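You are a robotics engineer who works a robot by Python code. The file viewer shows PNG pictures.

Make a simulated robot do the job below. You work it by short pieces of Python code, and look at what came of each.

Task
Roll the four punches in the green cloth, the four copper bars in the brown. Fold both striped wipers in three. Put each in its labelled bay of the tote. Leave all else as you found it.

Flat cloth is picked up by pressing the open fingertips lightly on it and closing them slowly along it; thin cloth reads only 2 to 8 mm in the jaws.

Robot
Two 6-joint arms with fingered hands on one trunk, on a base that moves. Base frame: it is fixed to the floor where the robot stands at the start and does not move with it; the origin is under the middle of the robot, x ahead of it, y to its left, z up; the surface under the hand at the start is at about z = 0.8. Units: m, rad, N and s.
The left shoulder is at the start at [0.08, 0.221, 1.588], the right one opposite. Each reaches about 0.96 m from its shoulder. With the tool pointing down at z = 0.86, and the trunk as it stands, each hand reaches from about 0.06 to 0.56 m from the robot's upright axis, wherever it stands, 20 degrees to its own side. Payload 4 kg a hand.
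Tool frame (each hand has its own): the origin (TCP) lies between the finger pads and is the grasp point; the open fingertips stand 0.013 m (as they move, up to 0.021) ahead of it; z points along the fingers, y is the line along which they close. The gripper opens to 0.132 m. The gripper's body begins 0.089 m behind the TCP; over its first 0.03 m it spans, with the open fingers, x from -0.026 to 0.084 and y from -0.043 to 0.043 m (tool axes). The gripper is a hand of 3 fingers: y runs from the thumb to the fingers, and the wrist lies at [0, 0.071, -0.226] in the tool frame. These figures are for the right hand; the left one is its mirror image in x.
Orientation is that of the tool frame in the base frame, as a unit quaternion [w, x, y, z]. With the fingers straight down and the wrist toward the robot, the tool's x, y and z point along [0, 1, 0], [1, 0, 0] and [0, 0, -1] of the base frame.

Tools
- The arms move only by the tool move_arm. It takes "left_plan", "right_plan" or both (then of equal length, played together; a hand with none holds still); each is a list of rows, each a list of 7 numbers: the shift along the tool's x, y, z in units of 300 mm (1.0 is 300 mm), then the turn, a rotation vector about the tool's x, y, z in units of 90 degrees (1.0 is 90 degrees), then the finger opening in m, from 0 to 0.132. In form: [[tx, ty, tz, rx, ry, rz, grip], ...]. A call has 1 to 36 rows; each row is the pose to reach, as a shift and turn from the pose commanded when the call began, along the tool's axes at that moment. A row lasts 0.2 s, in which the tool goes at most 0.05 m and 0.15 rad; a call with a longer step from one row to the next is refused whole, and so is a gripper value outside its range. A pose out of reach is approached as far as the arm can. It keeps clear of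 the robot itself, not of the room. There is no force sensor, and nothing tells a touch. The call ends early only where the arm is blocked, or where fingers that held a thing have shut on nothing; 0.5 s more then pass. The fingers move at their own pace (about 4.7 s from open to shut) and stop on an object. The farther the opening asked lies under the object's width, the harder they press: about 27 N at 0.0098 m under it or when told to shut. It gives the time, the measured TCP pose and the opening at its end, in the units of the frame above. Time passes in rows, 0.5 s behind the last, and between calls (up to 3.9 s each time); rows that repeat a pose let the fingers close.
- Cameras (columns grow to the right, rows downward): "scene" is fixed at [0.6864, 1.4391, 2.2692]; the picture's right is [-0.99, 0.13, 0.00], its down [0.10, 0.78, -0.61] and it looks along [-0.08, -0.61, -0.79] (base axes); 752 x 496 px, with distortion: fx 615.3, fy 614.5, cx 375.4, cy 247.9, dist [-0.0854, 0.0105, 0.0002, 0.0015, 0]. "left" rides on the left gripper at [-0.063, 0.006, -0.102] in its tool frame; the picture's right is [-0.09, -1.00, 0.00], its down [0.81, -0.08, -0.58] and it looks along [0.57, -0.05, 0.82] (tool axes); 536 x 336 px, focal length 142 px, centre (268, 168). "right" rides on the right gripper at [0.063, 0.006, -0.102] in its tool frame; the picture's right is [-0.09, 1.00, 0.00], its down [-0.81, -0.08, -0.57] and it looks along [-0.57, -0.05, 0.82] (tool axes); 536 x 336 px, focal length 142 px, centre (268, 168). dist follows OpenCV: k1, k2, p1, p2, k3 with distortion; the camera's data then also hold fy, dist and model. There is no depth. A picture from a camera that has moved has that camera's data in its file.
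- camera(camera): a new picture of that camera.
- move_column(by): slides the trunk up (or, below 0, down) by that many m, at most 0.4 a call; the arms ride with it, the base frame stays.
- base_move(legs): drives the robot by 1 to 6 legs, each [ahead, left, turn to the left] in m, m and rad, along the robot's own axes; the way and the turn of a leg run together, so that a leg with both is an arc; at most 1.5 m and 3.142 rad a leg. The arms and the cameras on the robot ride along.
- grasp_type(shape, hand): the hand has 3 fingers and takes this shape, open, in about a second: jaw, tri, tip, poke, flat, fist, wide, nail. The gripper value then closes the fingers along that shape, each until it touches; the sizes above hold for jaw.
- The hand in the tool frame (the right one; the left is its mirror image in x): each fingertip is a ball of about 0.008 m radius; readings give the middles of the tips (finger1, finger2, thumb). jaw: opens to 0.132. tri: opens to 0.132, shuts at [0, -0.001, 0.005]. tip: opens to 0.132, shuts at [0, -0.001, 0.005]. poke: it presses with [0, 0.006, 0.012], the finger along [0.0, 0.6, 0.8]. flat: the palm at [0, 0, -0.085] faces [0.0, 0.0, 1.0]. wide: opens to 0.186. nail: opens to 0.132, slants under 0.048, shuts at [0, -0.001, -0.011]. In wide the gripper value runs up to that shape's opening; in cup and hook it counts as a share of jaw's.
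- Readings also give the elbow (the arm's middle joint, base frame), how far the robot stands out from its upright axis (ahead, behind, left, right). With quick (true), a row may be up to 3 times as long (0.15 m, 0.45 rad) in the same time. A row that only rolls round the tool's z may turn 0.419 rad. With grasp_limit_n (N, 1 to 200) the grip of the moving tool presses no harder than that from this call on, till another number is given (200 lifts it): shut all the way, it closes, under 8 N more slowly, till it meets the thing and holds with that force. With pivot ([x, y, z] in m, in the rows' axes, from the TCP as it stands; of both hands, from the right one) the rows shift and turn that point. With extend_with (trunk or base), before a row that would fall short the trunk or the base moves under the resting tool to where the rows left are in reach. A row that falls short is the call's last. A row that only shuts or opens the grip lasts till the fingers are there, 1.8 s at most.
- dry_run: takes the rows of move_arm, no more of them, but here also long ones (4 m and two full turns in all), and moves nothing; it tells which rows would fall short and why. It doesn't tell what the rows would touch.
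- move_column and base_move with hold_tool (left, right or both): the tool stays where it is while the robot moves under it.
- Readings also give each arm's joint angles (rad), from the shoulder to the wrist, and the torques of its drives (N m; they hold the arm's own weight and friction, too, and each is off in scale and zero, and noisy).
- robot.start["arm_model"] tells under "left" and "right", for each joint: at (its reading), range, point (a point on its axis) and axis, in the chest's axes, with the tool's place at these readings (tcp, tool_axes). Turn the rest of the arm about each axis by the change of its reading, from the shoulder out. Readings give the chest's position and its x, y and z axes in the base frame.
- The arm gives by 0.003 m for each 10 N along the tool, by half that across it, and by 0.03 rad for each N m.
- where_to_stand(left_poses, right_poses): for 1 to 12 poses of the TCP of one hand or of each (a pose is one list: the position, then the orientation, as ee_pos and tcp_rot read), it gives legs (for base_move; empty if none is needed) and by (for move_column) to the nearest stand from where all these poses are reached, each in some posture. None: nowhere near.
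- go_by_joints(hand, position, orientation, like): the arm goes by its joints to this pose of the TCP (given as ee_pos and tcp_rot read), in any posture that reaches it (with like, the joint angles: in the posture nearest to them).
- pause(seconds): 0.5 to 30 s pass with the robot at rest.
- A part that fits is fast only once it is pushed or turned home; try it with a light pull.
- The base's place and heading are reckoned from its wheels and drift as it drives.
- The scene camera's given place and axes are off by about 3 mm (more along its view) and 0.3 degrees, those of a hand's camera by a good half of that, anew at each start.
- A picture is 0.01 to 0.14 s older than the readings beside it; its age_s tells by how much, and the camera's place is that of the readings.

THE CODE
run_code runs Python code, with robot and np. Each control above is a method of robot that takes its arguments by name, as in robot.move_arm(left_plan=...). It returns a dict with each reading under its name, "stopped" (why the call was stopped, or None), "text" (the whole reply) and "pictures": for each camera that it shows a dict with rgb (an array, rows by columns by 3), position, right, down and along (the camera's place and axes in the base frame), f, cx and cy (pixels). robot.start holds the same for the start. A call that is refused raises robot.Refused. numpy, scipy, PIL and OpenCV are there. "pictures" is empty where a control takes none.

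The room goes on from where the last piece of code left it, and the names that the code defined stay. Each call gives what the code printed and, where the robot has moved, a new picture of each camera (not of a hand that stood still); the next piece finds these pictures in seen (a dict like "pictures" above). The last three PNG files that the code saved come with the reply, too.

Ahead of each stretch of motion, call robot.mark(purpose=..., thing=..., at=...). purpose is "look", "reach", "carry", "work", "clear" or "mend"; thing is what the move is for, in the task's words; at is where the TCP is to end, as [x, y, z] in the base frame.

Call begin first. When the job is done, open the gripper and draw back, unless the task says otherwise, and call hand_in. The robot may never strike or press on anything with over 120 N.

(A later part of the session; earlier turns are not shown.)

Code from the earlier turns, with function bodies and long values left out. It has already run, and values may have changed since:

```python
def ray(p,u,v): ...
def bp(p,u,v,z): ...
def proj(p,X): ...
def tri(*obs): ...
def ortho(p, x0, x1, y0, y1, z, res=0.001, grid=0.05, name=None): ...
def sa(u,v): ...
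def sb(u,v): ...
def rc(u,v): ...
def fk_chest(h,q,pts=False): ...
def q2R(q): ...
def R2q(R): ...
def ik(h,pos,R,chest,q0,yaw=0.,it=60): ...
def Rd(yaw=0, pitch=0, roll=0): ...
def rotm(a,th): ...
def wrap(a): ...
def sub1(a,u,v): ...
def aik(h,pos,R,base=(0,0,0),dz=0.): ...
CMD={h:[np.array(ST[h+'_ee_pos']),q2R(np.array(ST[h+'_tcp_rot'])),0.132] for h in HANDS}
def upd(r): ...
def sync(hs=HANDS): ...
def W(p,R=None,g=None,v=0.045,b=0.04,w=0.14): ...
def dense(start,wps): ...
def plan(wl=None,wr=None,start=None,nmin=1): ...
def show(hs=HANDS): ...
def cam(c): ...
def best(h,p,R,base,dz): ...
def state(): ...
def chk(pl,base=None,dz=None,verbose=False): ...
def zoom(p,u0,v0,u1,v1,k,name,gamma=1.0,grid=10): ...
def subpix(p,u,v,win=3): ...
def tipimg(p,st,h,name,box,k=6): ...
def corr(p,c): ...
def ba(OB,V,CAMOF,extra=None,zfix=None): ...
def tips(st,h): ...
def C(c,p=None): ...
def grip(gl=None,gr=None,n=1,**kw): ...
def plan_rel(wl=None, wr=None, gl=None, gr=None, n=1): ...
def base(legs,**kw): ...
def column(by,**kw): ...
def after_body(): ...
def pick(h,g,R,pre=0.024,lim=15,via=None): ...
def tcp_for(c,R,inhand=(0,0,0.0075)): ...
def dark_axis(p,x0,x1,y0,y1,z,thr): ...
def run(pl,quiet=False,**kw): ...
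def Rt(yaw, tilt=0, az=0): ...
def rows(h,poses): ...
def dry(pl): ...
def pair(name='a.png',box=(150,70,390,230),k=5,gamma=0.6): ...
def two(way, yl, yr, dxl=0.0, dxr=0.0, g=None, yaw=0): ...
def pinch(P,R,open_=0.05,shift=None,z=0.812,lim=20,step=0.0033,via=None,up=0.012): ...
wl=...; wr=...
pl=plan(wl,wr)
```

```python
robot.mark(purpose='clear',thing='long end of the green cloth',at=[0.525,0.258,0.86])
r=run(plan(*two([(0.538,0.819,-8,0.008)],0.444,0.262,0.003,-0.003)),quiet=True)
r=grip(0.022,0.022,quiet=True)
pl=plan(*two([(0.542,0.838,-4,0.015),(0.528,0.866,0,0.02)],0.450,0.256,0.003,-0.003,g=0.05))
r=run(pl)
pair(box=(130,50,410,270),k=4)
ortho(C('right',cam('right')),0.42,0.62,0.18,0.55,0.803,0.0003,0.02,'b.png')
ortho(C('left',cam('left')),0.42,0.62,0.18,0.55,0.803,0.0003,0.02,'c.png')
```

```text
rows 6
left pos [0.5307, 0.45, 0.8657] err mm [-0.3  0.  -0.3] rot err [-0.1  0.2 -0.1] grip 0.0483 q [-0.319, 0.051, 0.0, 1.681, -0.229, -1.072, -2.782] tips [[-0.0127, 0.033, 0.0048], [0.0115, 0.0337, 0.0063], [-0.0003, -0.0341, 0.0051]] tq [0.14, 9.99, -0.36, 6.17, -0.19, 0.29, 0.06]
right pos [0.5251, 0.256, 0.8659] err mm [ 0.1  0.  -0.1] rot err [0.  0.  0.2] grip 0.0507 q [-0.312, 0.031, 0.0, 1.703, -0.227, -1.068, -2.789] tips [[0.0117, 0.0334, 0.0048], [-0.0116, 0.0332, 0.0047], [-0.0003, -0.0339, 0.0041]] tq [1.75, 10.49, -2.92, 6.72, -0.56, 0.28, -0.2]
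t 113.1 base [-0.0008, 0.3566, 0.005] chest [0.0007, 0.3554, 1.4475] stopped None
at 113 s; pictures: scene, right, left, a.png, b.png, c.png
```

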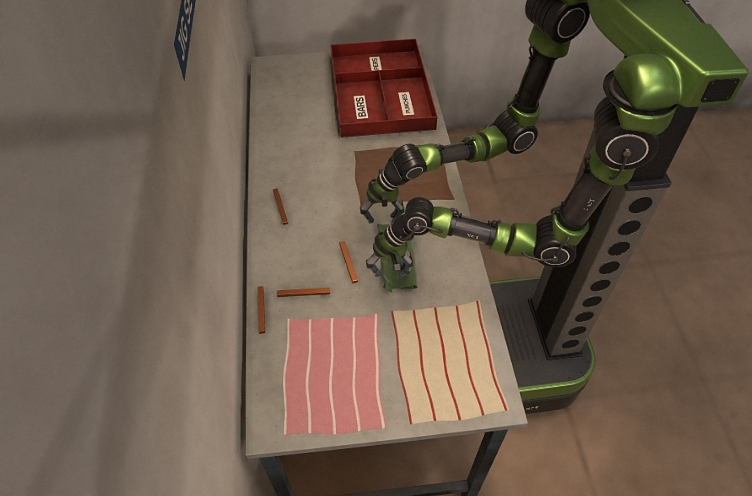

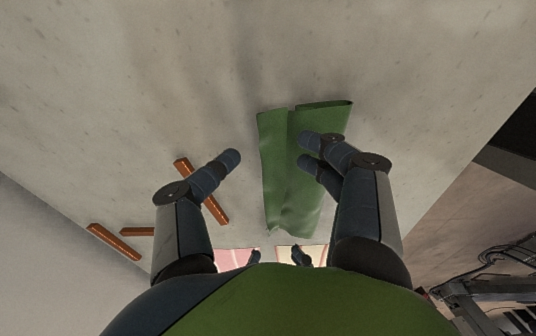

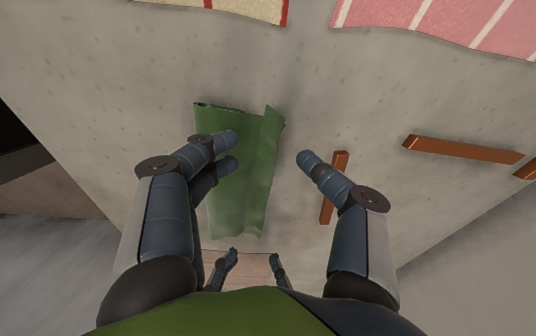

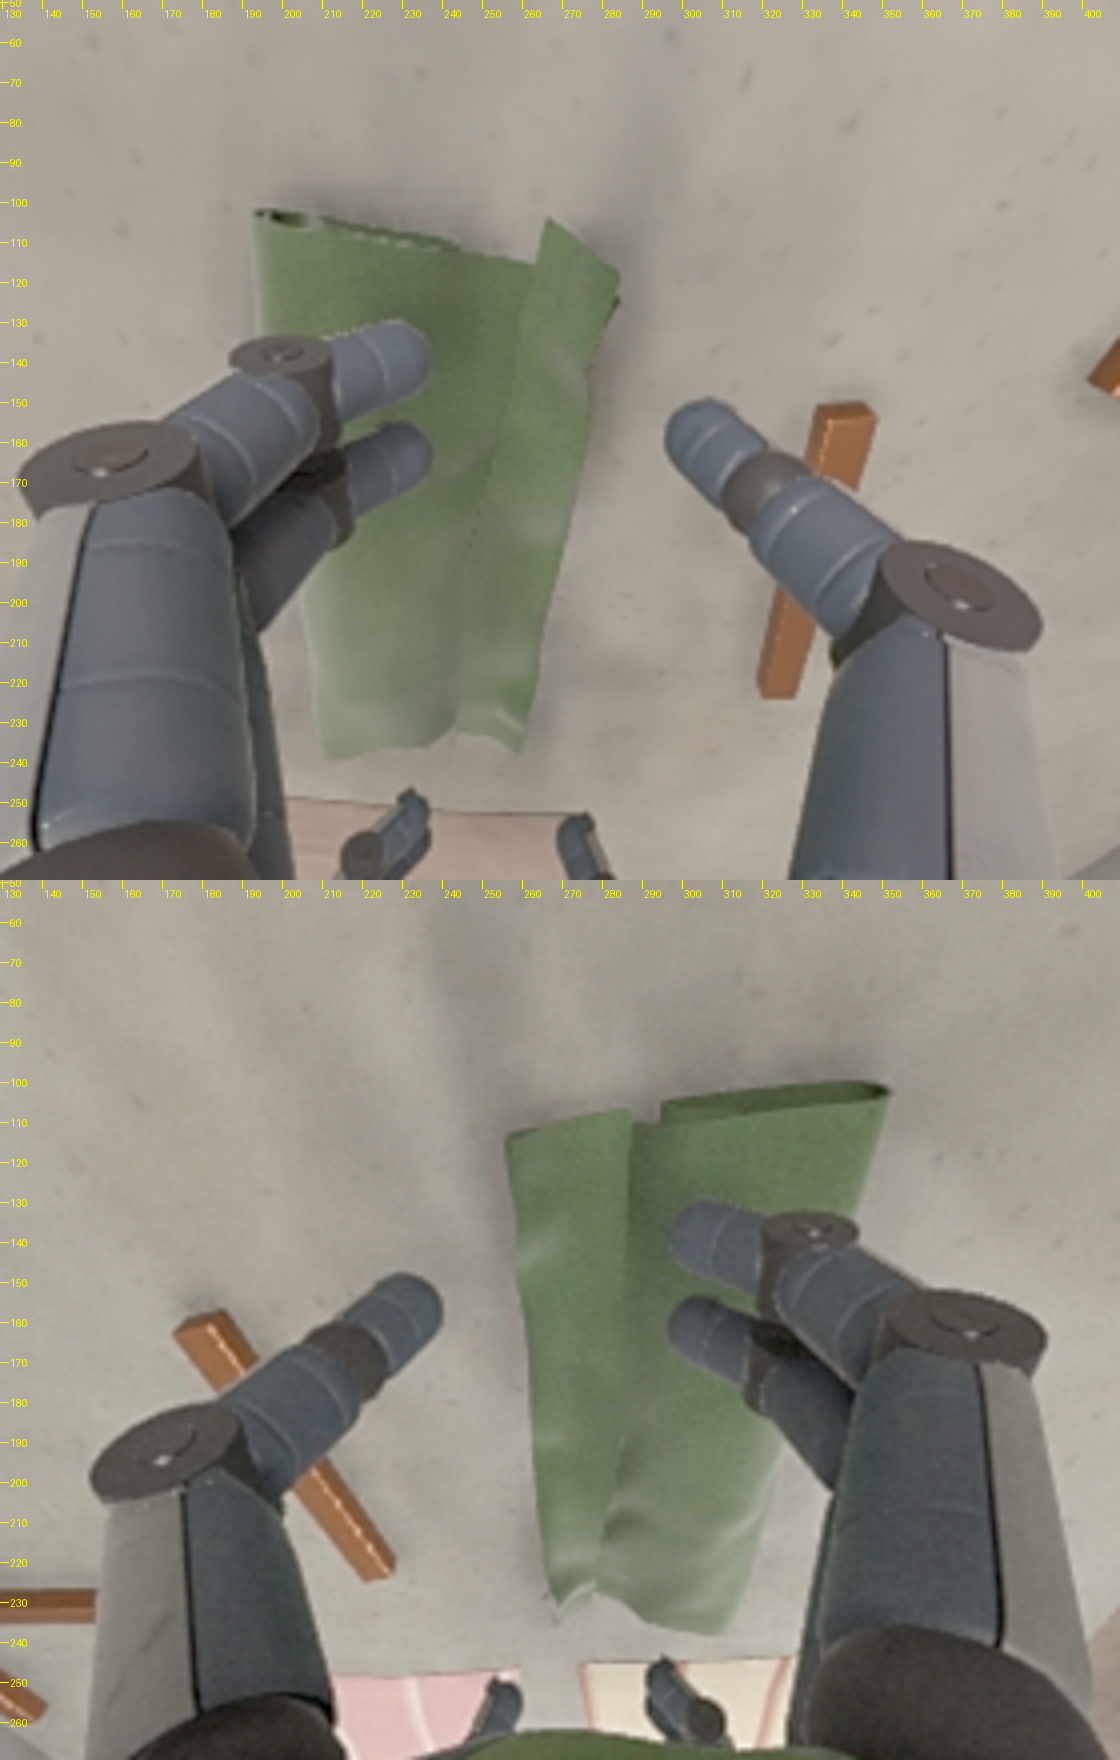

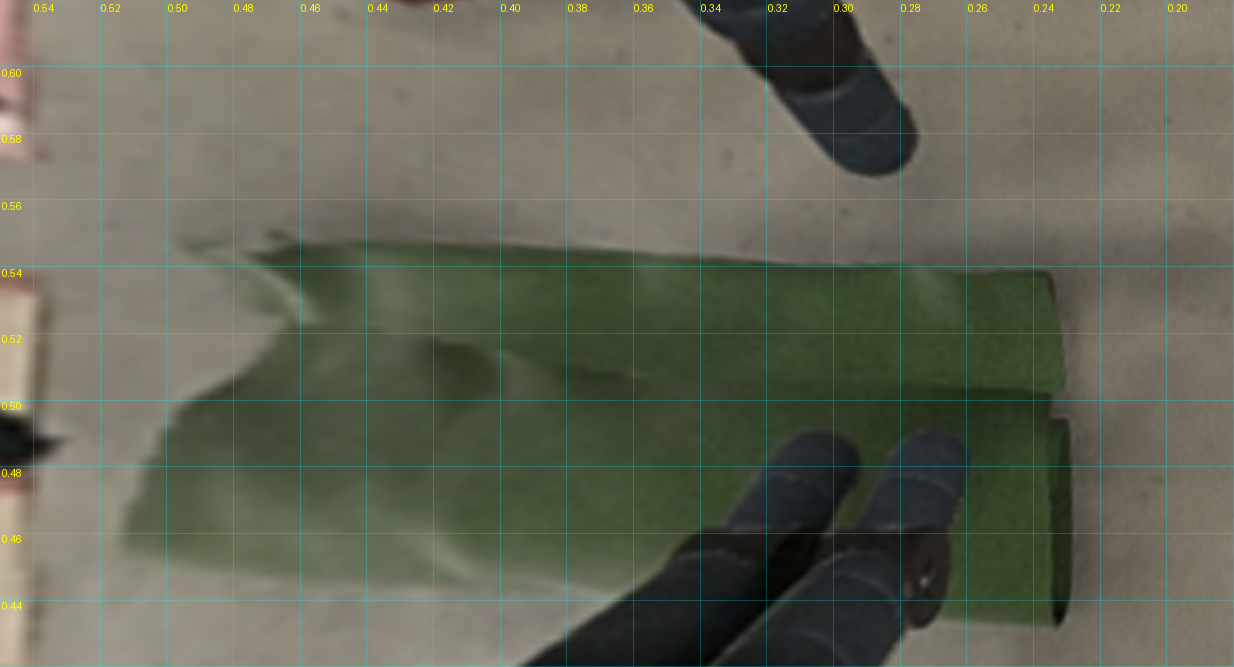

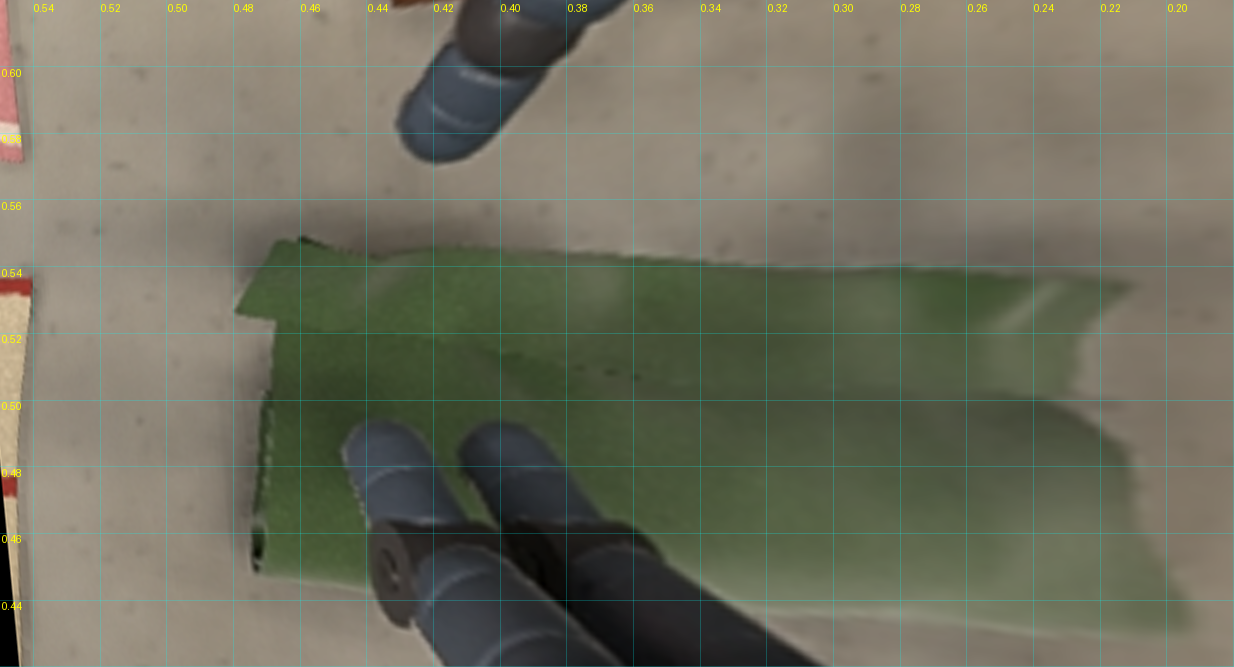

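```python
robot.mark(purpose='work',thing='stroke the loose end of the green cloth flat',at=[0.585,0.258,0.8145])
wl=[W([0.531,0.440,0.828],Rt(-180,0),0.004,v=0.02,b=0.004),W([0.531,0.440,0.8150],None,v=0.008,b=0),W([0.585,0.440,0.8143],None,v=0.008,b=0.003),W([0.589,0.440,0.835],None,0.01,v=0.015,b=0.01)]
wr=[W([0.516,0.260,0.828],Rt(180,0),0.004,v=0.02,b=0.004),W([0.516,0.260,0.8150],None,v=0.008,b=0),W([0.585,0.260,0.8143],None,v=0.008,b=0.003),W([0.589,0.260,0.835],None,0.01,v=0.015,b=0.01)]
pl=plan(wl,wr); chk(pl); r=run(pl)
pair(box=(110,60,390,280),k=4)
ortho(C('right',cam('right')),0.42,0.62,0.18,0.55,0.803,0.0003,0.02,'b.png')
ortho(C('left',cam('left')),0.42,0.62,0.18,0.55,0.803,0.0003,0.02,'c.png')
```

```text
left N 19 min margin 0.24 at 0 max joint step 0.03 end q [-0.31  0.22  0.    1.38 -0.24 -0.94 -2.76]
right N 19 min margin 0.20 at 18 max joint step 0.03 end q [-0.27  0.19  0.    1.41 -0.22 -0.94 -2.8 ]
left pos [0.5532, 0.4396, 0.816] err mm [0. 0. 0.] rot err [0. 0. 0.] grip 0.0024 q [-0.325, 0.122, 0.0, 1.45, -0.258, -0.92, -2.73] tips [[-0.0118, 0.0071, 0.0055], [0.0118, 0.0082, 0.0044], [0.0001, -0.0097, 0.0035]] tq [0.05, 10.19, -0.53, 6.26, -0.37, 0.32, 0.13]
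right pos [0.5483, 0.2594, 0.8155] err mm [0. 0. 0.] rot err [0. 0. 0.] grip 0.0045 q [-0.304, 0.098, 0.0, 1.48, -0.243, -0.915, -2.758] tips [[0.0125, 0.0093, 0.005], [-0.0117, 0.0098, 0.0048], [0.0001, -0.011, 0.0045]] tq [1.49, 10.25, -3.19, 6.66, -0.71, 0.26, -0.18]
t 116.4 base [-0.0008, 0.3566, 0.005] chest [0.001, 0.3554, 1.4474] stopped stopped in row 13 (right hand): the held thing left the tool; the commanded pose is now the measured one
Traceback (most recent call last):
  File "code41", line 5, in <module>
    pl=plan(wl,wr); chk(pl); r=run(pl)
                               ~~~^^^^
  File "code25", line 8, in run
    sync(pl.keys()); show(pl.keys()); raise RuntimeError('stopped: '+r['stopped'])
                                      ^^^^^^^^^^^^^^^^^^^^^^^^^^^^^^^^^^^^^^^^^^^^
RuntimeError: stopped: stopped in row 13 (right hand): the held thing left the tool; the commanded pose is now the measured one
at 116 s; pictures: scene, right, left
```

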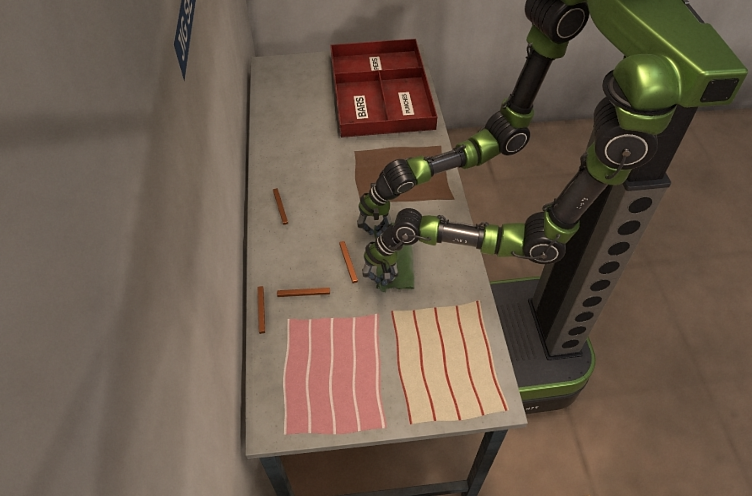

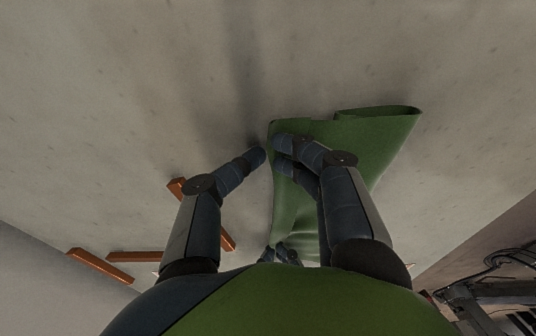

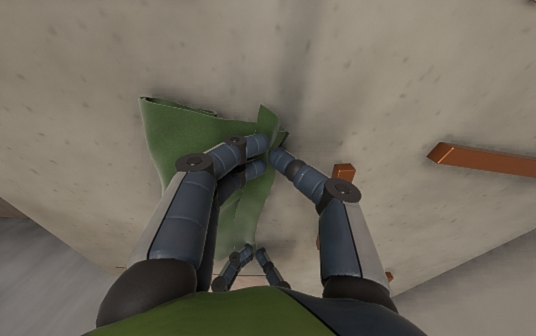

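```python
CMD['left'][2]=0.004; CMD['right'][2]=0.004
pair(box=(170,80,370,230),k=6)
ortho(C('right',cam('right')),0.42,0.62,0.18,0.55,0.803,0.0003,0.02,'b.png')
ortho(C('left',cam('left')),0.42,0.62,0.18,0.55,0.803,0.0003,0.02,'c.png')
```

```text
at 116 s; pictures: a.png, b.png, c.png
```

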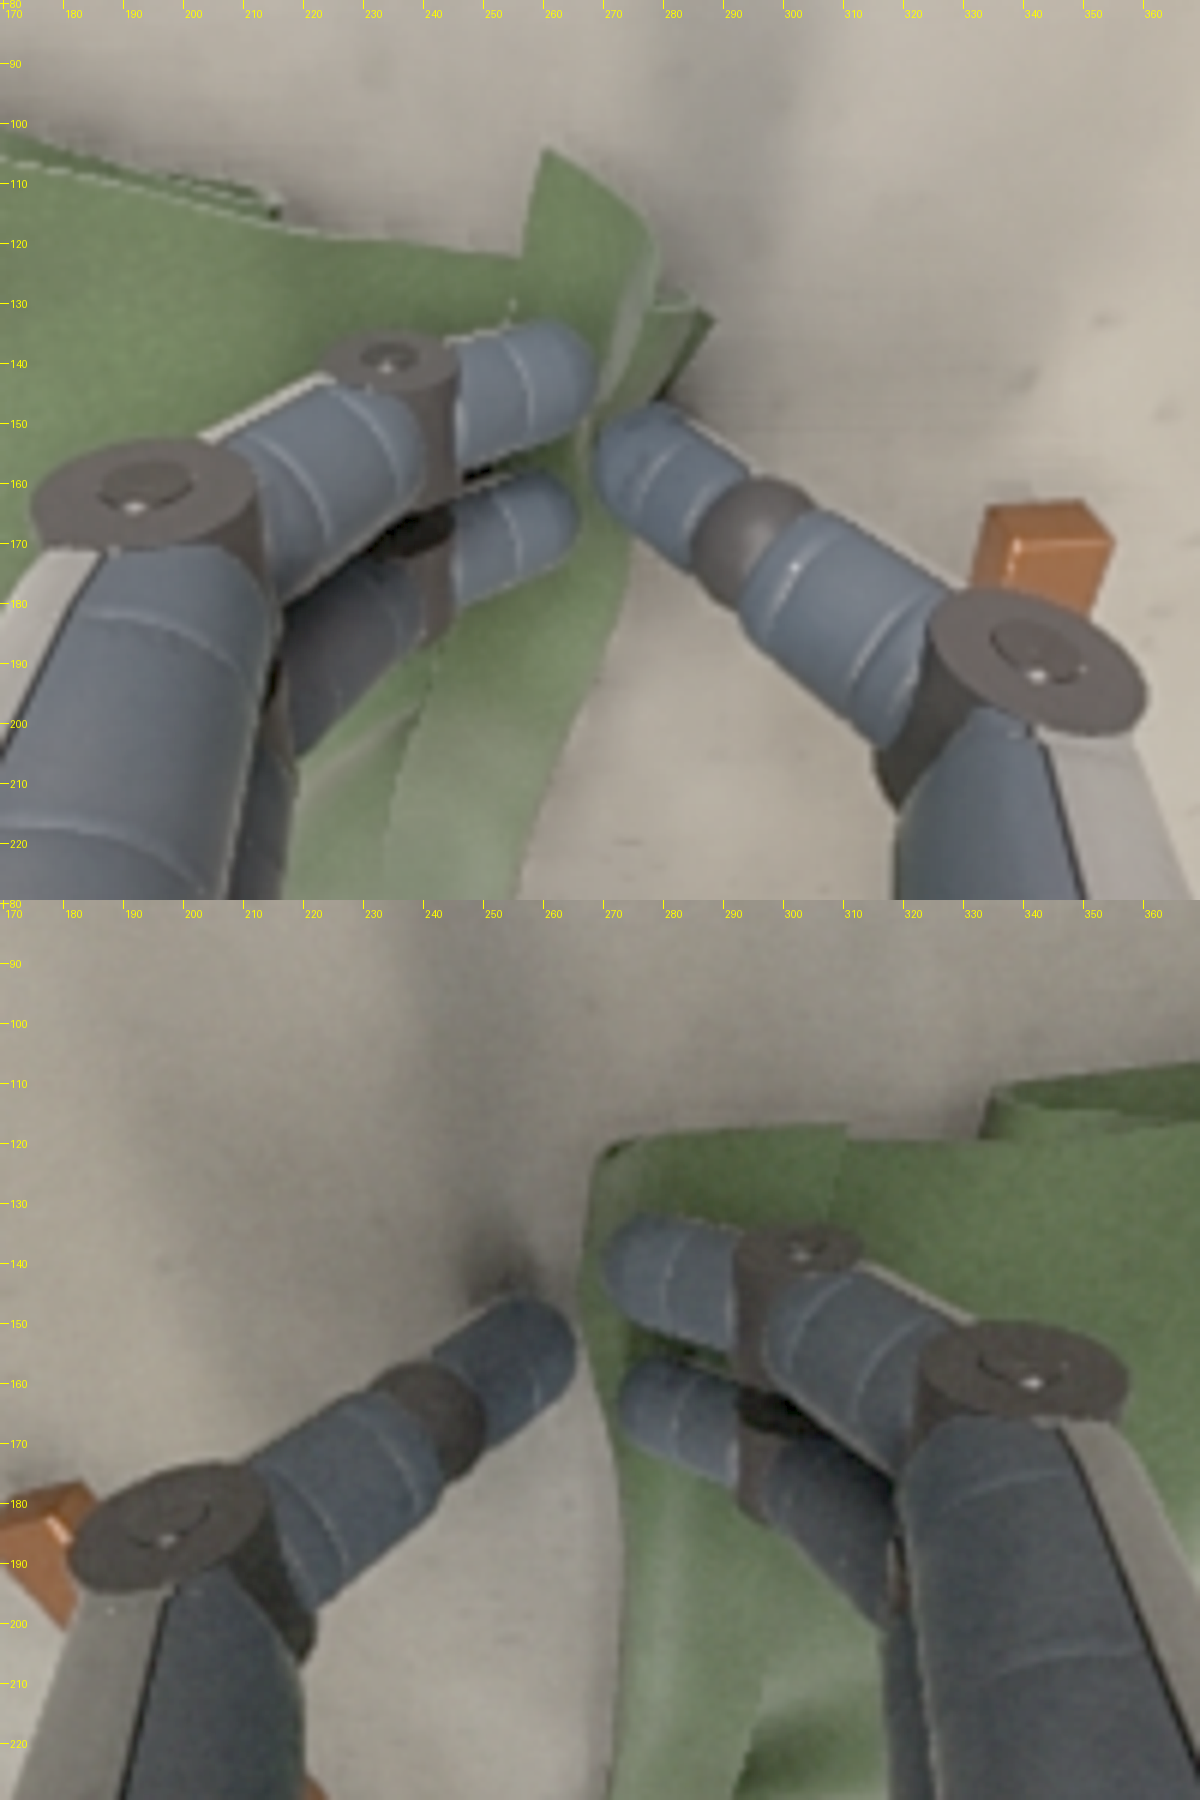

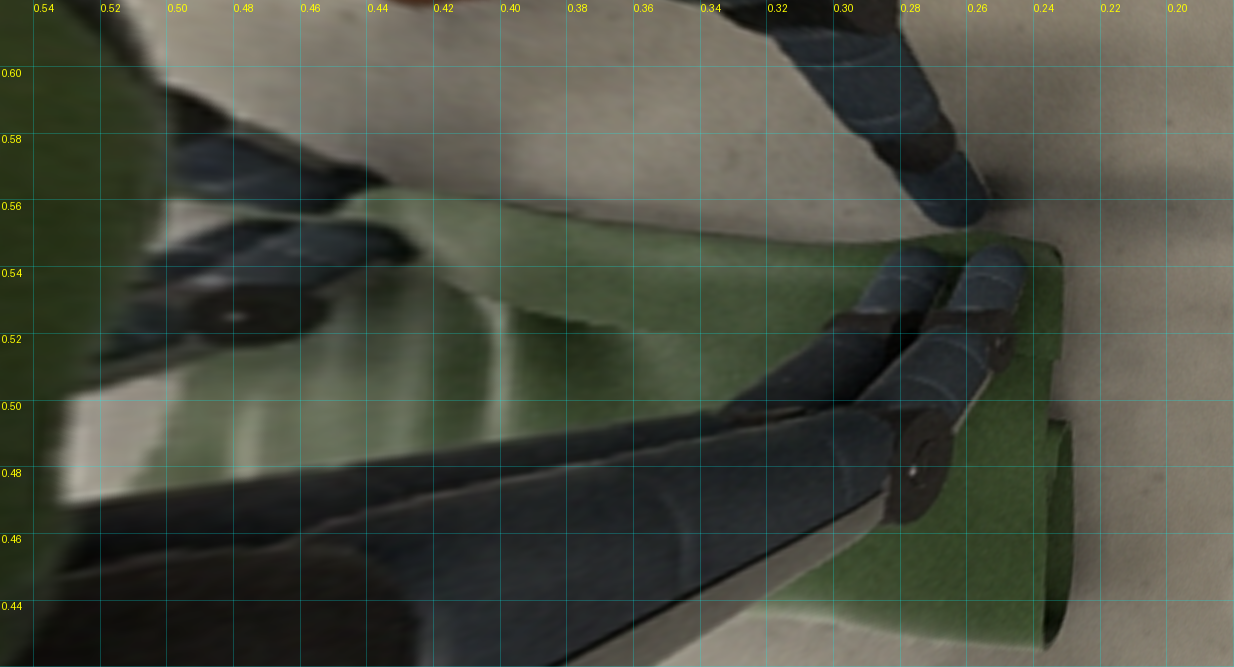

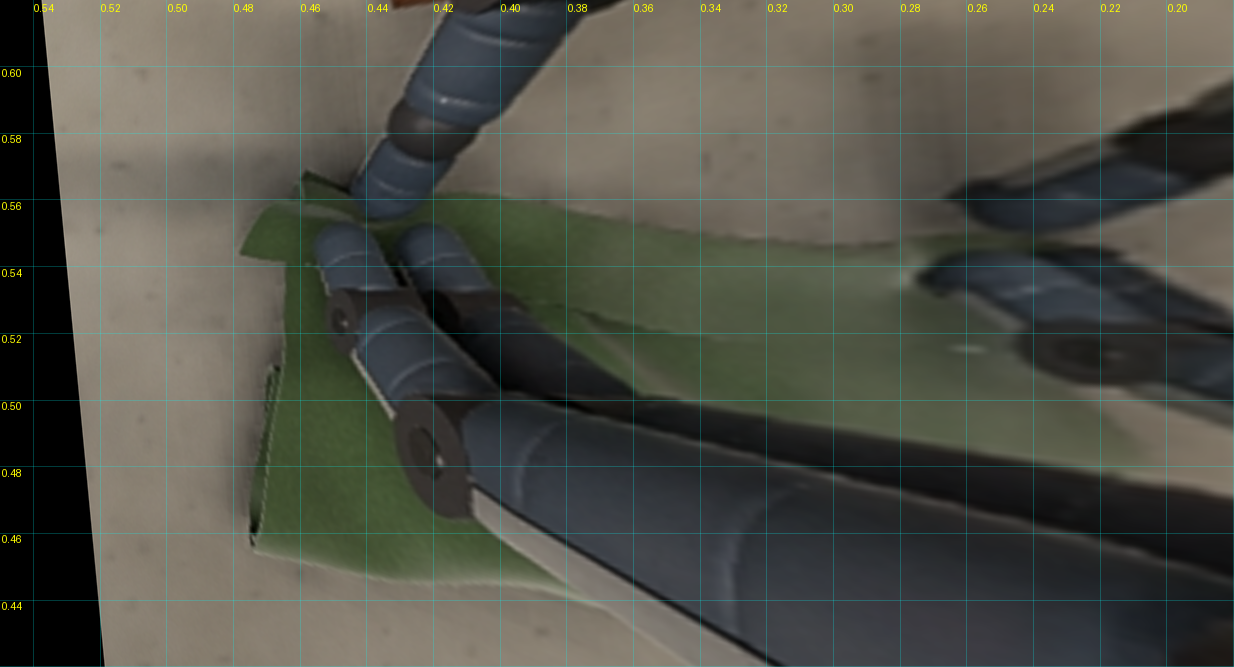

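```python
robot.mark(purpose='reach',thing='green roll, at its middle',at=[0.466,0.338,0.813])
wl=[W([0.553,0.441,0.838],Rt(-180,0),0.014,v=0.012,b=0.012),W([0.55,0.555,0.86],Rt(-180,0),0.03)]
wr=[W([0.546,0.259,0.838],Rt(180,0),0.014,v=0.012,b=0.012),W([0.50,0.30,0.862],Rt(178,0),0.05,b=0.03),W([0.466,0.338,0.852],Rt(178,0),0.07)]
pl=plan_rel(wl,wr,gl=0.012,gr=0.012); chk(pl)
if dry(pl): r=run(pl)
pair(box=(110,60,410,280),k=4)
ortho(C('right',cam('right')),0.40,0.60,0.18,0.55,0.803,0.0003,0.02,'b.png')
ortho(C('left',cam('left')),0.40,0.60,0.18,0.55,0.803,0.0003,0.02,'c.png')
```

```text
left N 11 min margin -0.07 at 10 max joint step 0.07 end q [-0.07  0.05  0.    1.66 -0.05 -1.02 -3.07]
right N 11 min margin 0.23 at 1 max joint step 0.05 end q [-0.57 -0.02  0.    1.72 -0.42 -1.13 -2.46]
dry 11 ['left hand would fall short: row 10, 11 (row 10: joint 6 at its end (1 is at the shoulder); short by 0.013 m and 0.0 rad; no clear posture reaches the last pose from here; it does with the base 0.071 m ahead and 0.071 to the left; it does with the tool turned by [-0.262, 0.0, 0.0] rad about the base axes; with extend_with the robot looks for a place from which the rows are in reach)']
at 116 s; pictures: scene, a.png, b.png, c.png
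```

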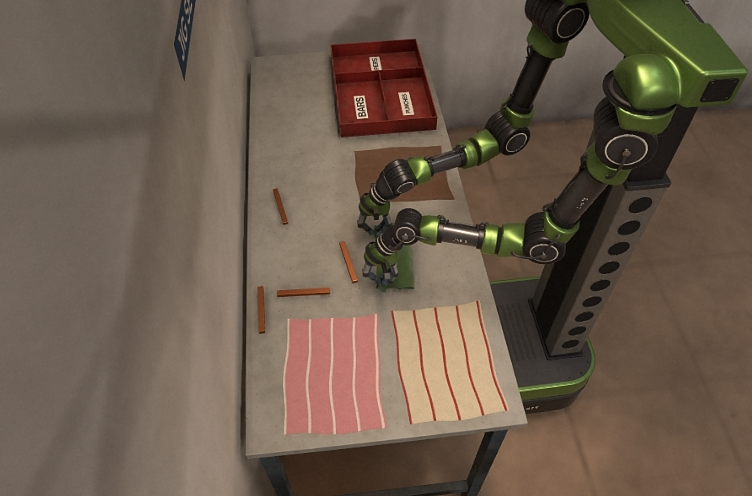

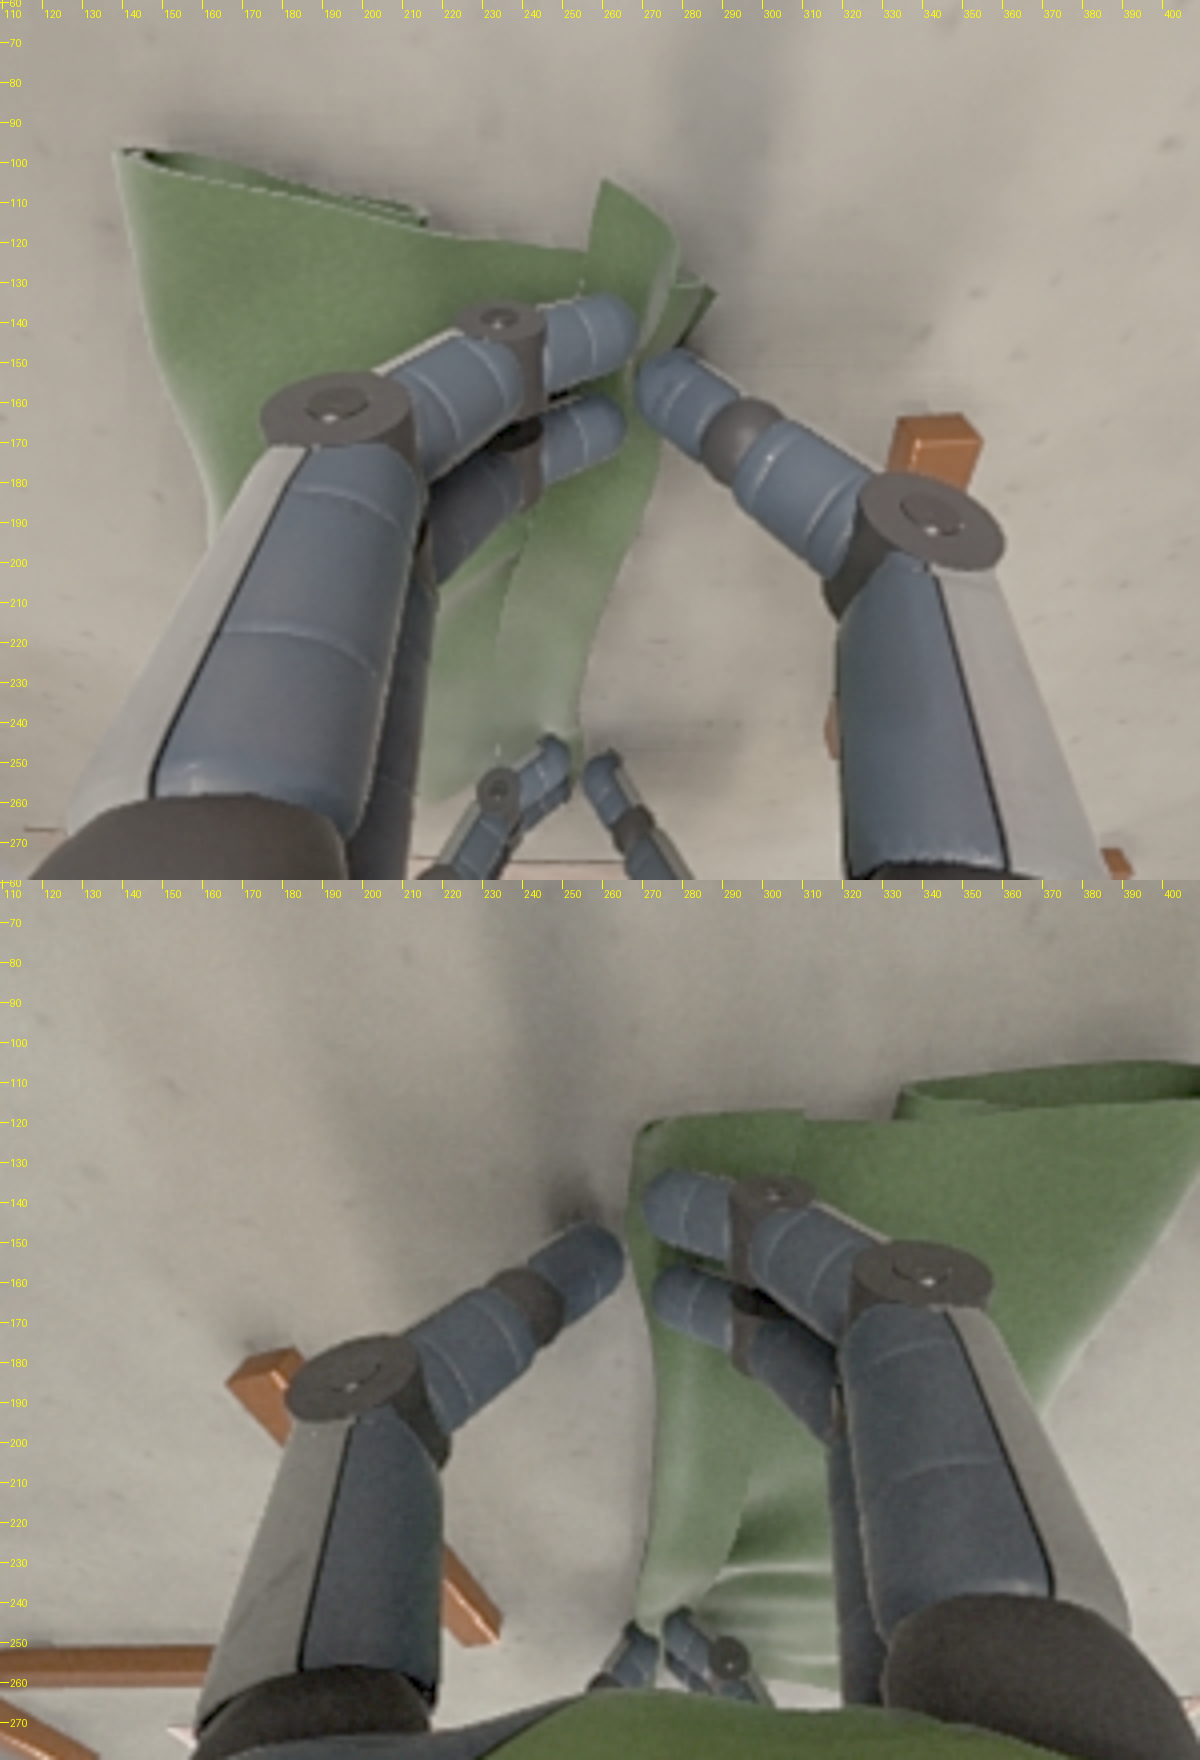

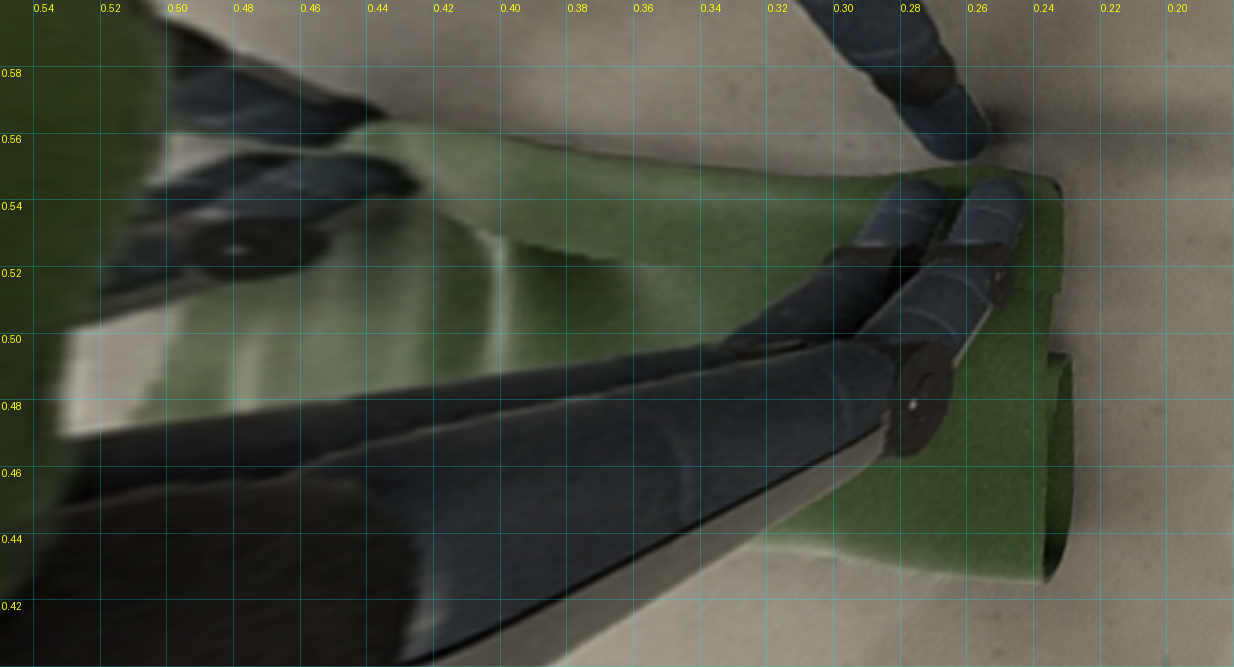

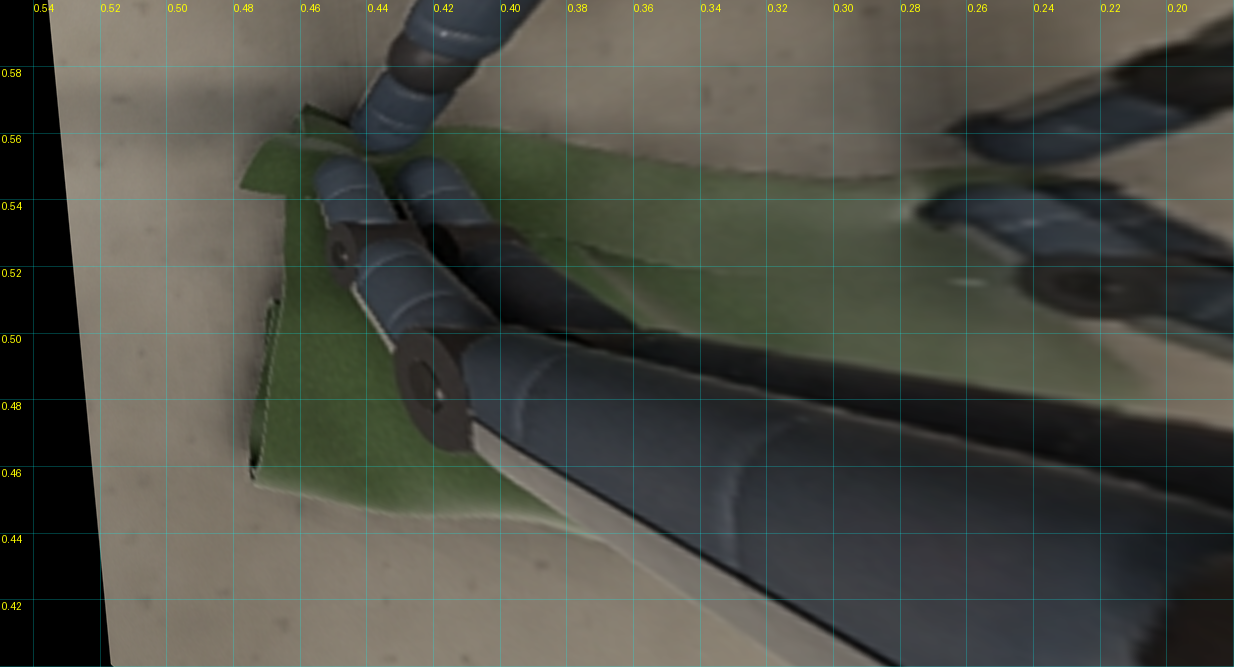

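```python
wl=[W([0.553,0.441,0.838],Rt(-180,0),0.014,v=0.012,b=0.012),W([0.50,0.55,0.865],Rt(-168,0),0.06)]
pl=plan_rel(wl,wr,gl=0.012,gr=0.012); chk(pl)
if dry(pl): r=run(pl)
pair(box=(130,60,410,280),k=4)
ortho(C('right',cam('right')),0.40,0.60,0.18,0.55,0.803,0.0003,0.02,'b.png')
ortho(C('left',cam('left')),0.40,0.60,0.18,0.55,0.803,0.0003,0.02,'c.png')
```

```text
left N 11 min margin 0.23 at 10 max joint step 0.04 end q [-0.13 -0.07  0.    1.81 -0.24 -1.08 -2.77]
right N 11 min margin 0.23 at 1 max joint step 0.05 end q [-0.57 -0.02  0.    1.72 -0.42 -1.13 -2.46]
dry 11 ['every row is in reach']
rows 11
left pos [0.4997, 0.5505, 0.8641] err mm [-0.3  0.5 -0.9] rot err [-0.3  0.1 -0.2] grip 0.0594 q [-0.112, -0.075, 0.0, 1.813, -0.227, -1.077, -2.782] tips [[-0.0126, 0.0378, 0.0057], [0.0114, 0.0381, 0.0049], [-0.0007, -0.0389, 0.0041]] tq [0.55, 7.15, -0.33, 6.69, -0.25, 0.49, 0.07]
right pos [0.4653, 0.3385, 0.8522] err mm [-0.7  0.5  0.2] rot err [-0.1  0.1  0.1] grip 0.069 q [-0.579, -0.014, 0.0, 1.714, -0.422, -1.136, -2.461] tips [[0.0114, 0.0423, 0.0048], [-0.0121, 0.0416, 0.0044], [0.0, -0.0438, 0.0042]] tq [1.64, 9.47, -2.96, 6.7, -0.69, 0.25, -0.14]
t 119.5 base [-0.0008, 0.3566, 0.005] chest [0.0002, 0.356, 1.4475] stopped None
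at 120 s; pictures: scene, right, left, a.png, b.png, c.png
```

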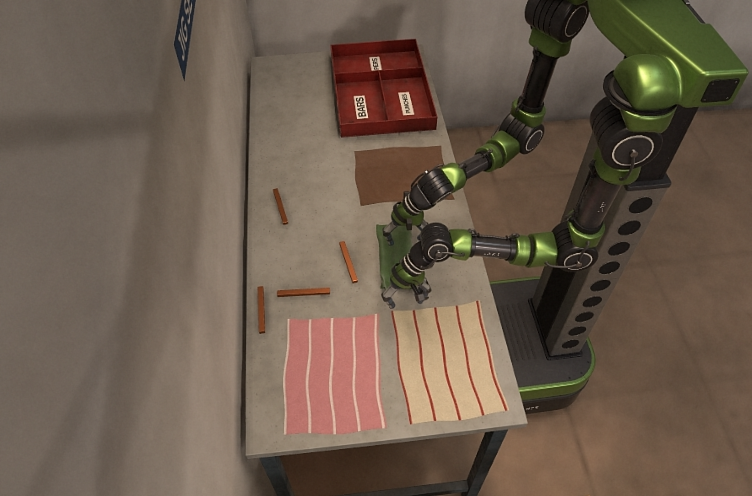

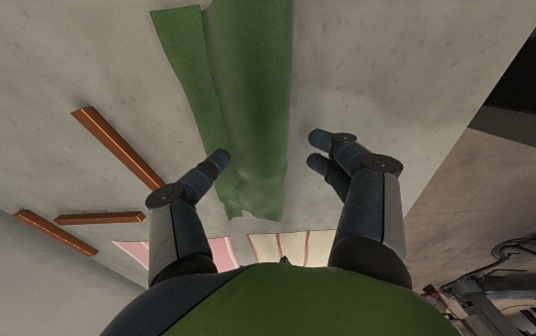

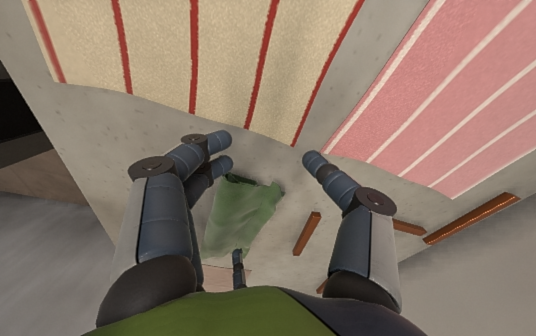

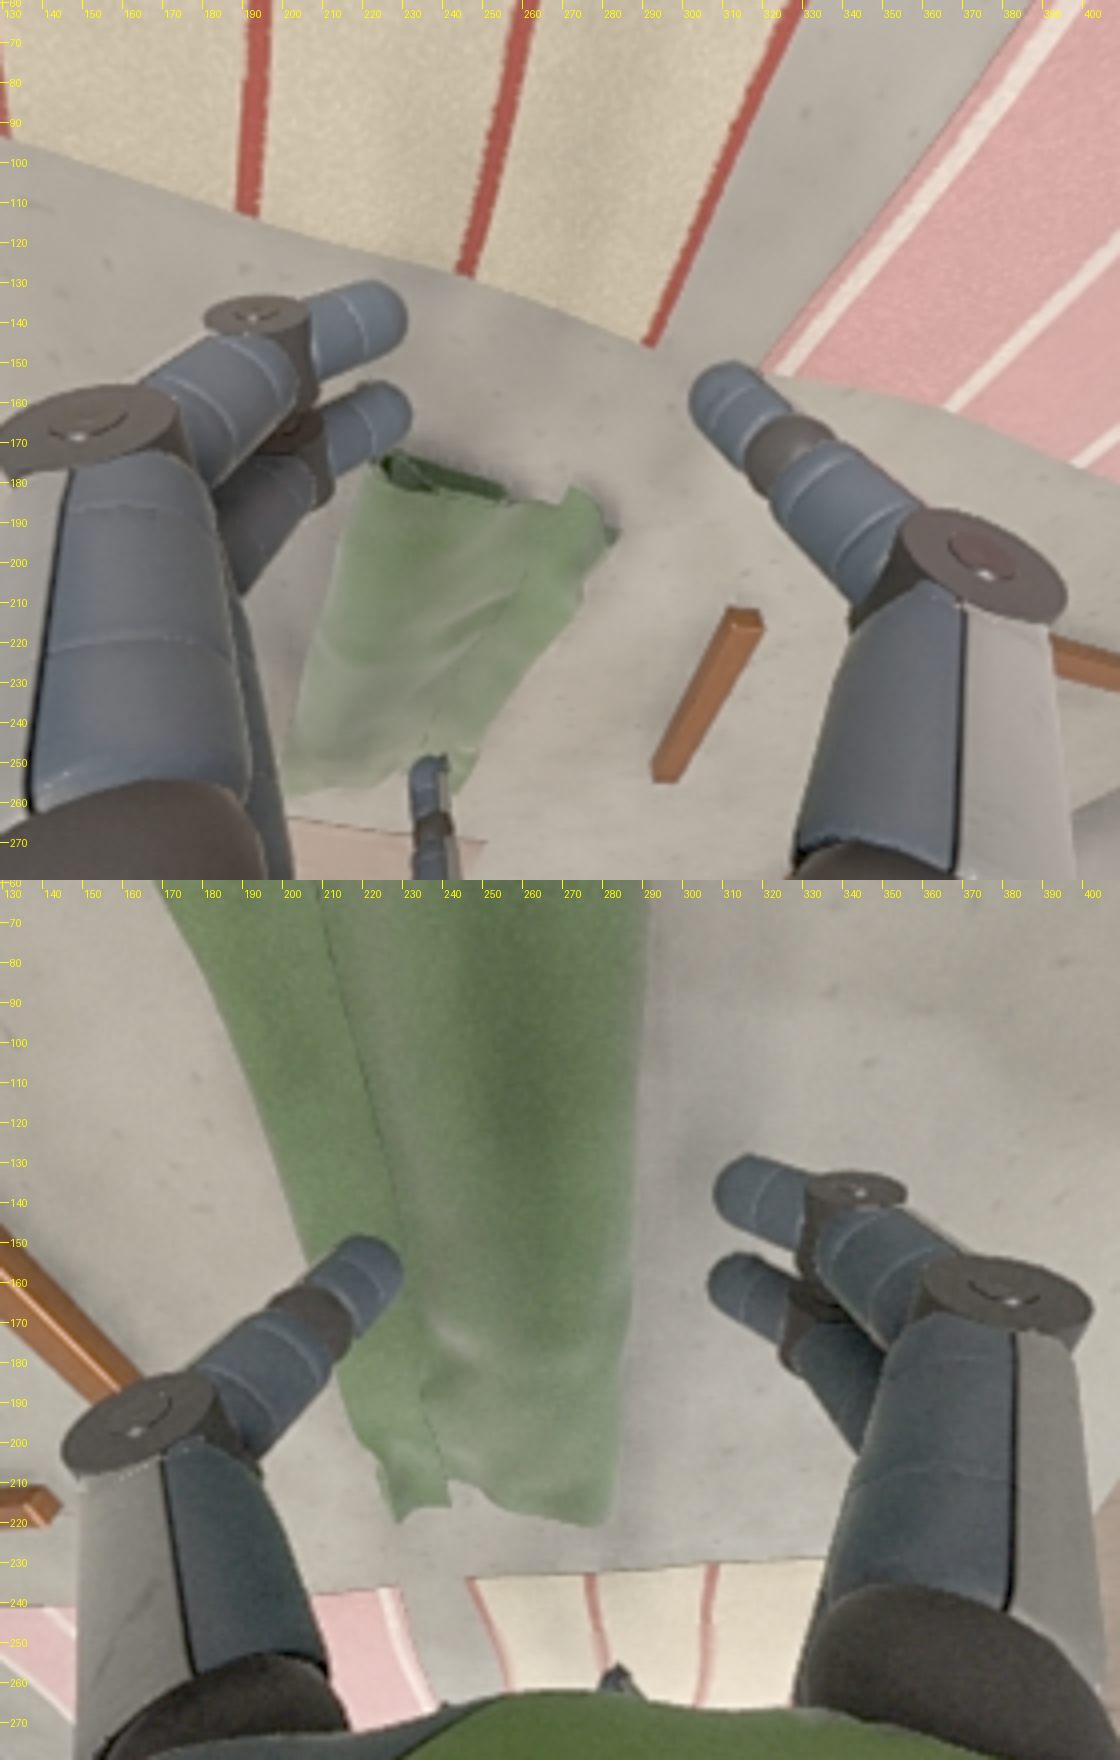

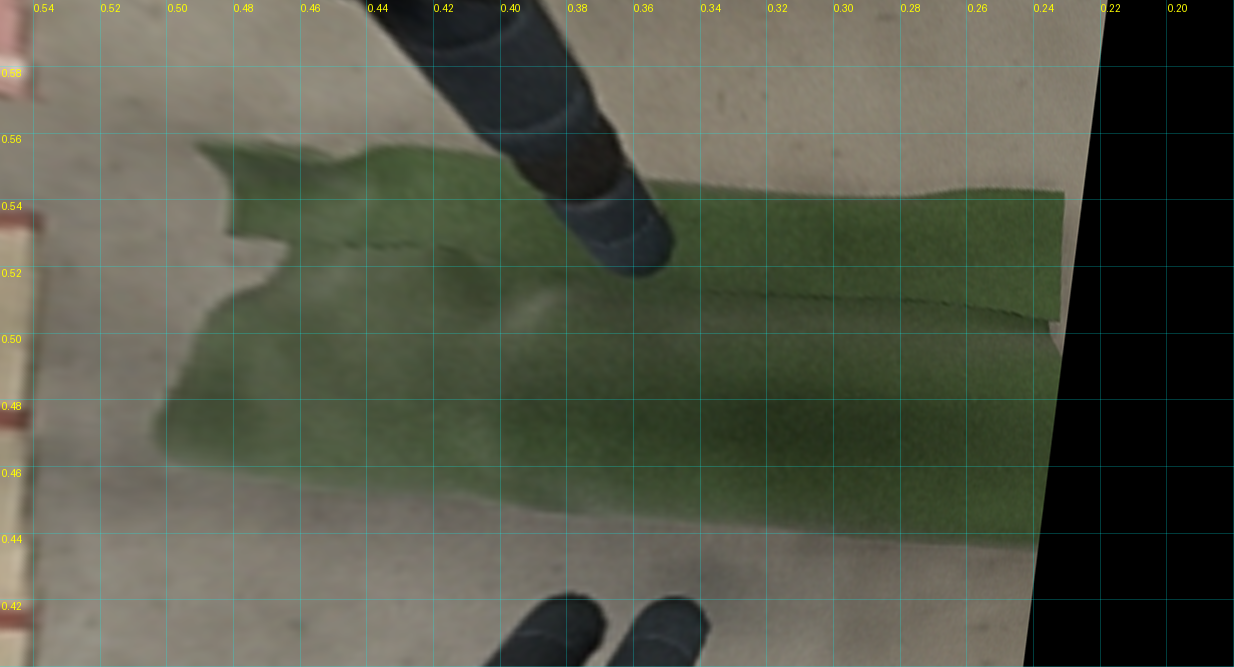

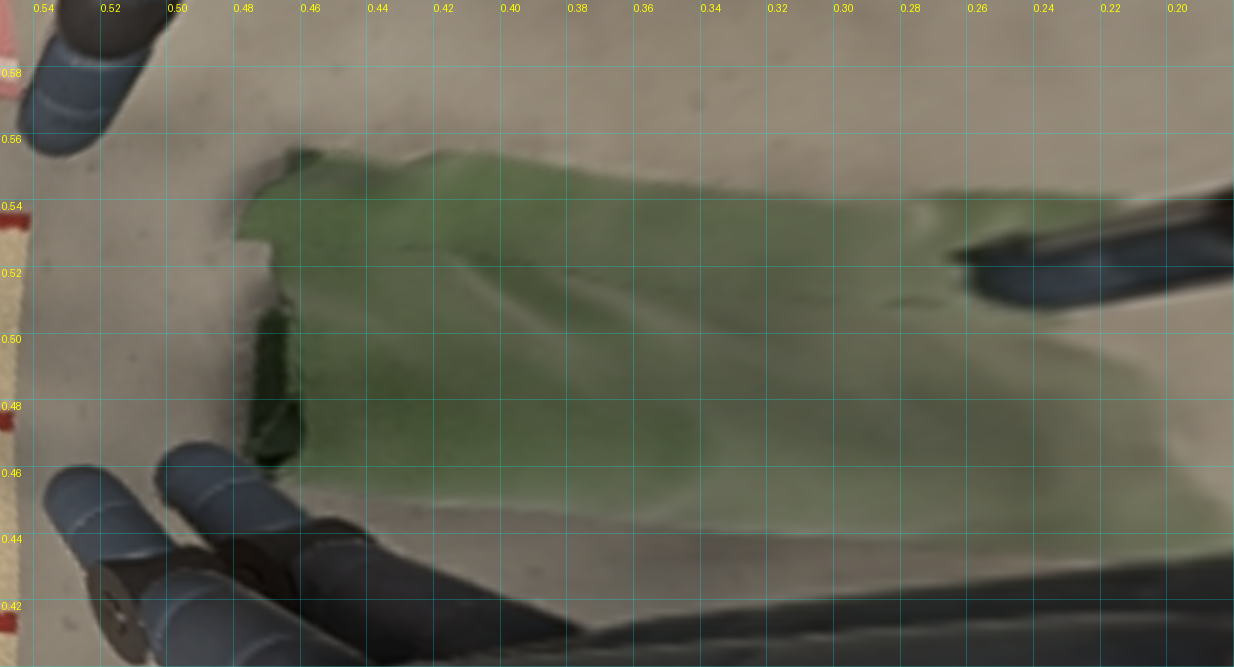

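```python
Rg=Rt(176,0); gg=np.array([0.4635,0.338,0.8128])
pl=plan(None,[W(gg+[0,0,0.015],Rg,0.062,b=0.005,v=0.02),W(gg,None,v=0.008)])
for k in range(1,5): pl['right'].append([gg+[0.0014*k,0,0],Rg,0.062-0.004*k])
pl['right'].append([gg+[0.0056,0,0],Rg,0.0])
r=run(pl,grasp_limit_n=20)
pair(box=(130,60,410,280),k=4)
```

```text
rows 9
right pos [0.4686, 0.3388, 0.8142] err mm [-0.5  0.8  1.4] rot err [-0.1  0.1 -0.1] grip 0.0429 q [-0.581, 0.003, 0.0, 1.585, -0.468, -1.051, -2.367] tips [[0.0115, 0.0287, 0.0048], [-0.0122, 0.0288, 0.0052], [-0.0003, -0.029, 0.003]] tq [2.26, 8.68, -3.12, 5.01, -0.83, 0.3, -0.24]
t 122.1 base [-0.0008, 0.3566, 0.005] chest [-0.0002, 0.3559, 1.4475] stopped None
at 122 s; pictures: scene, right, a.png
```

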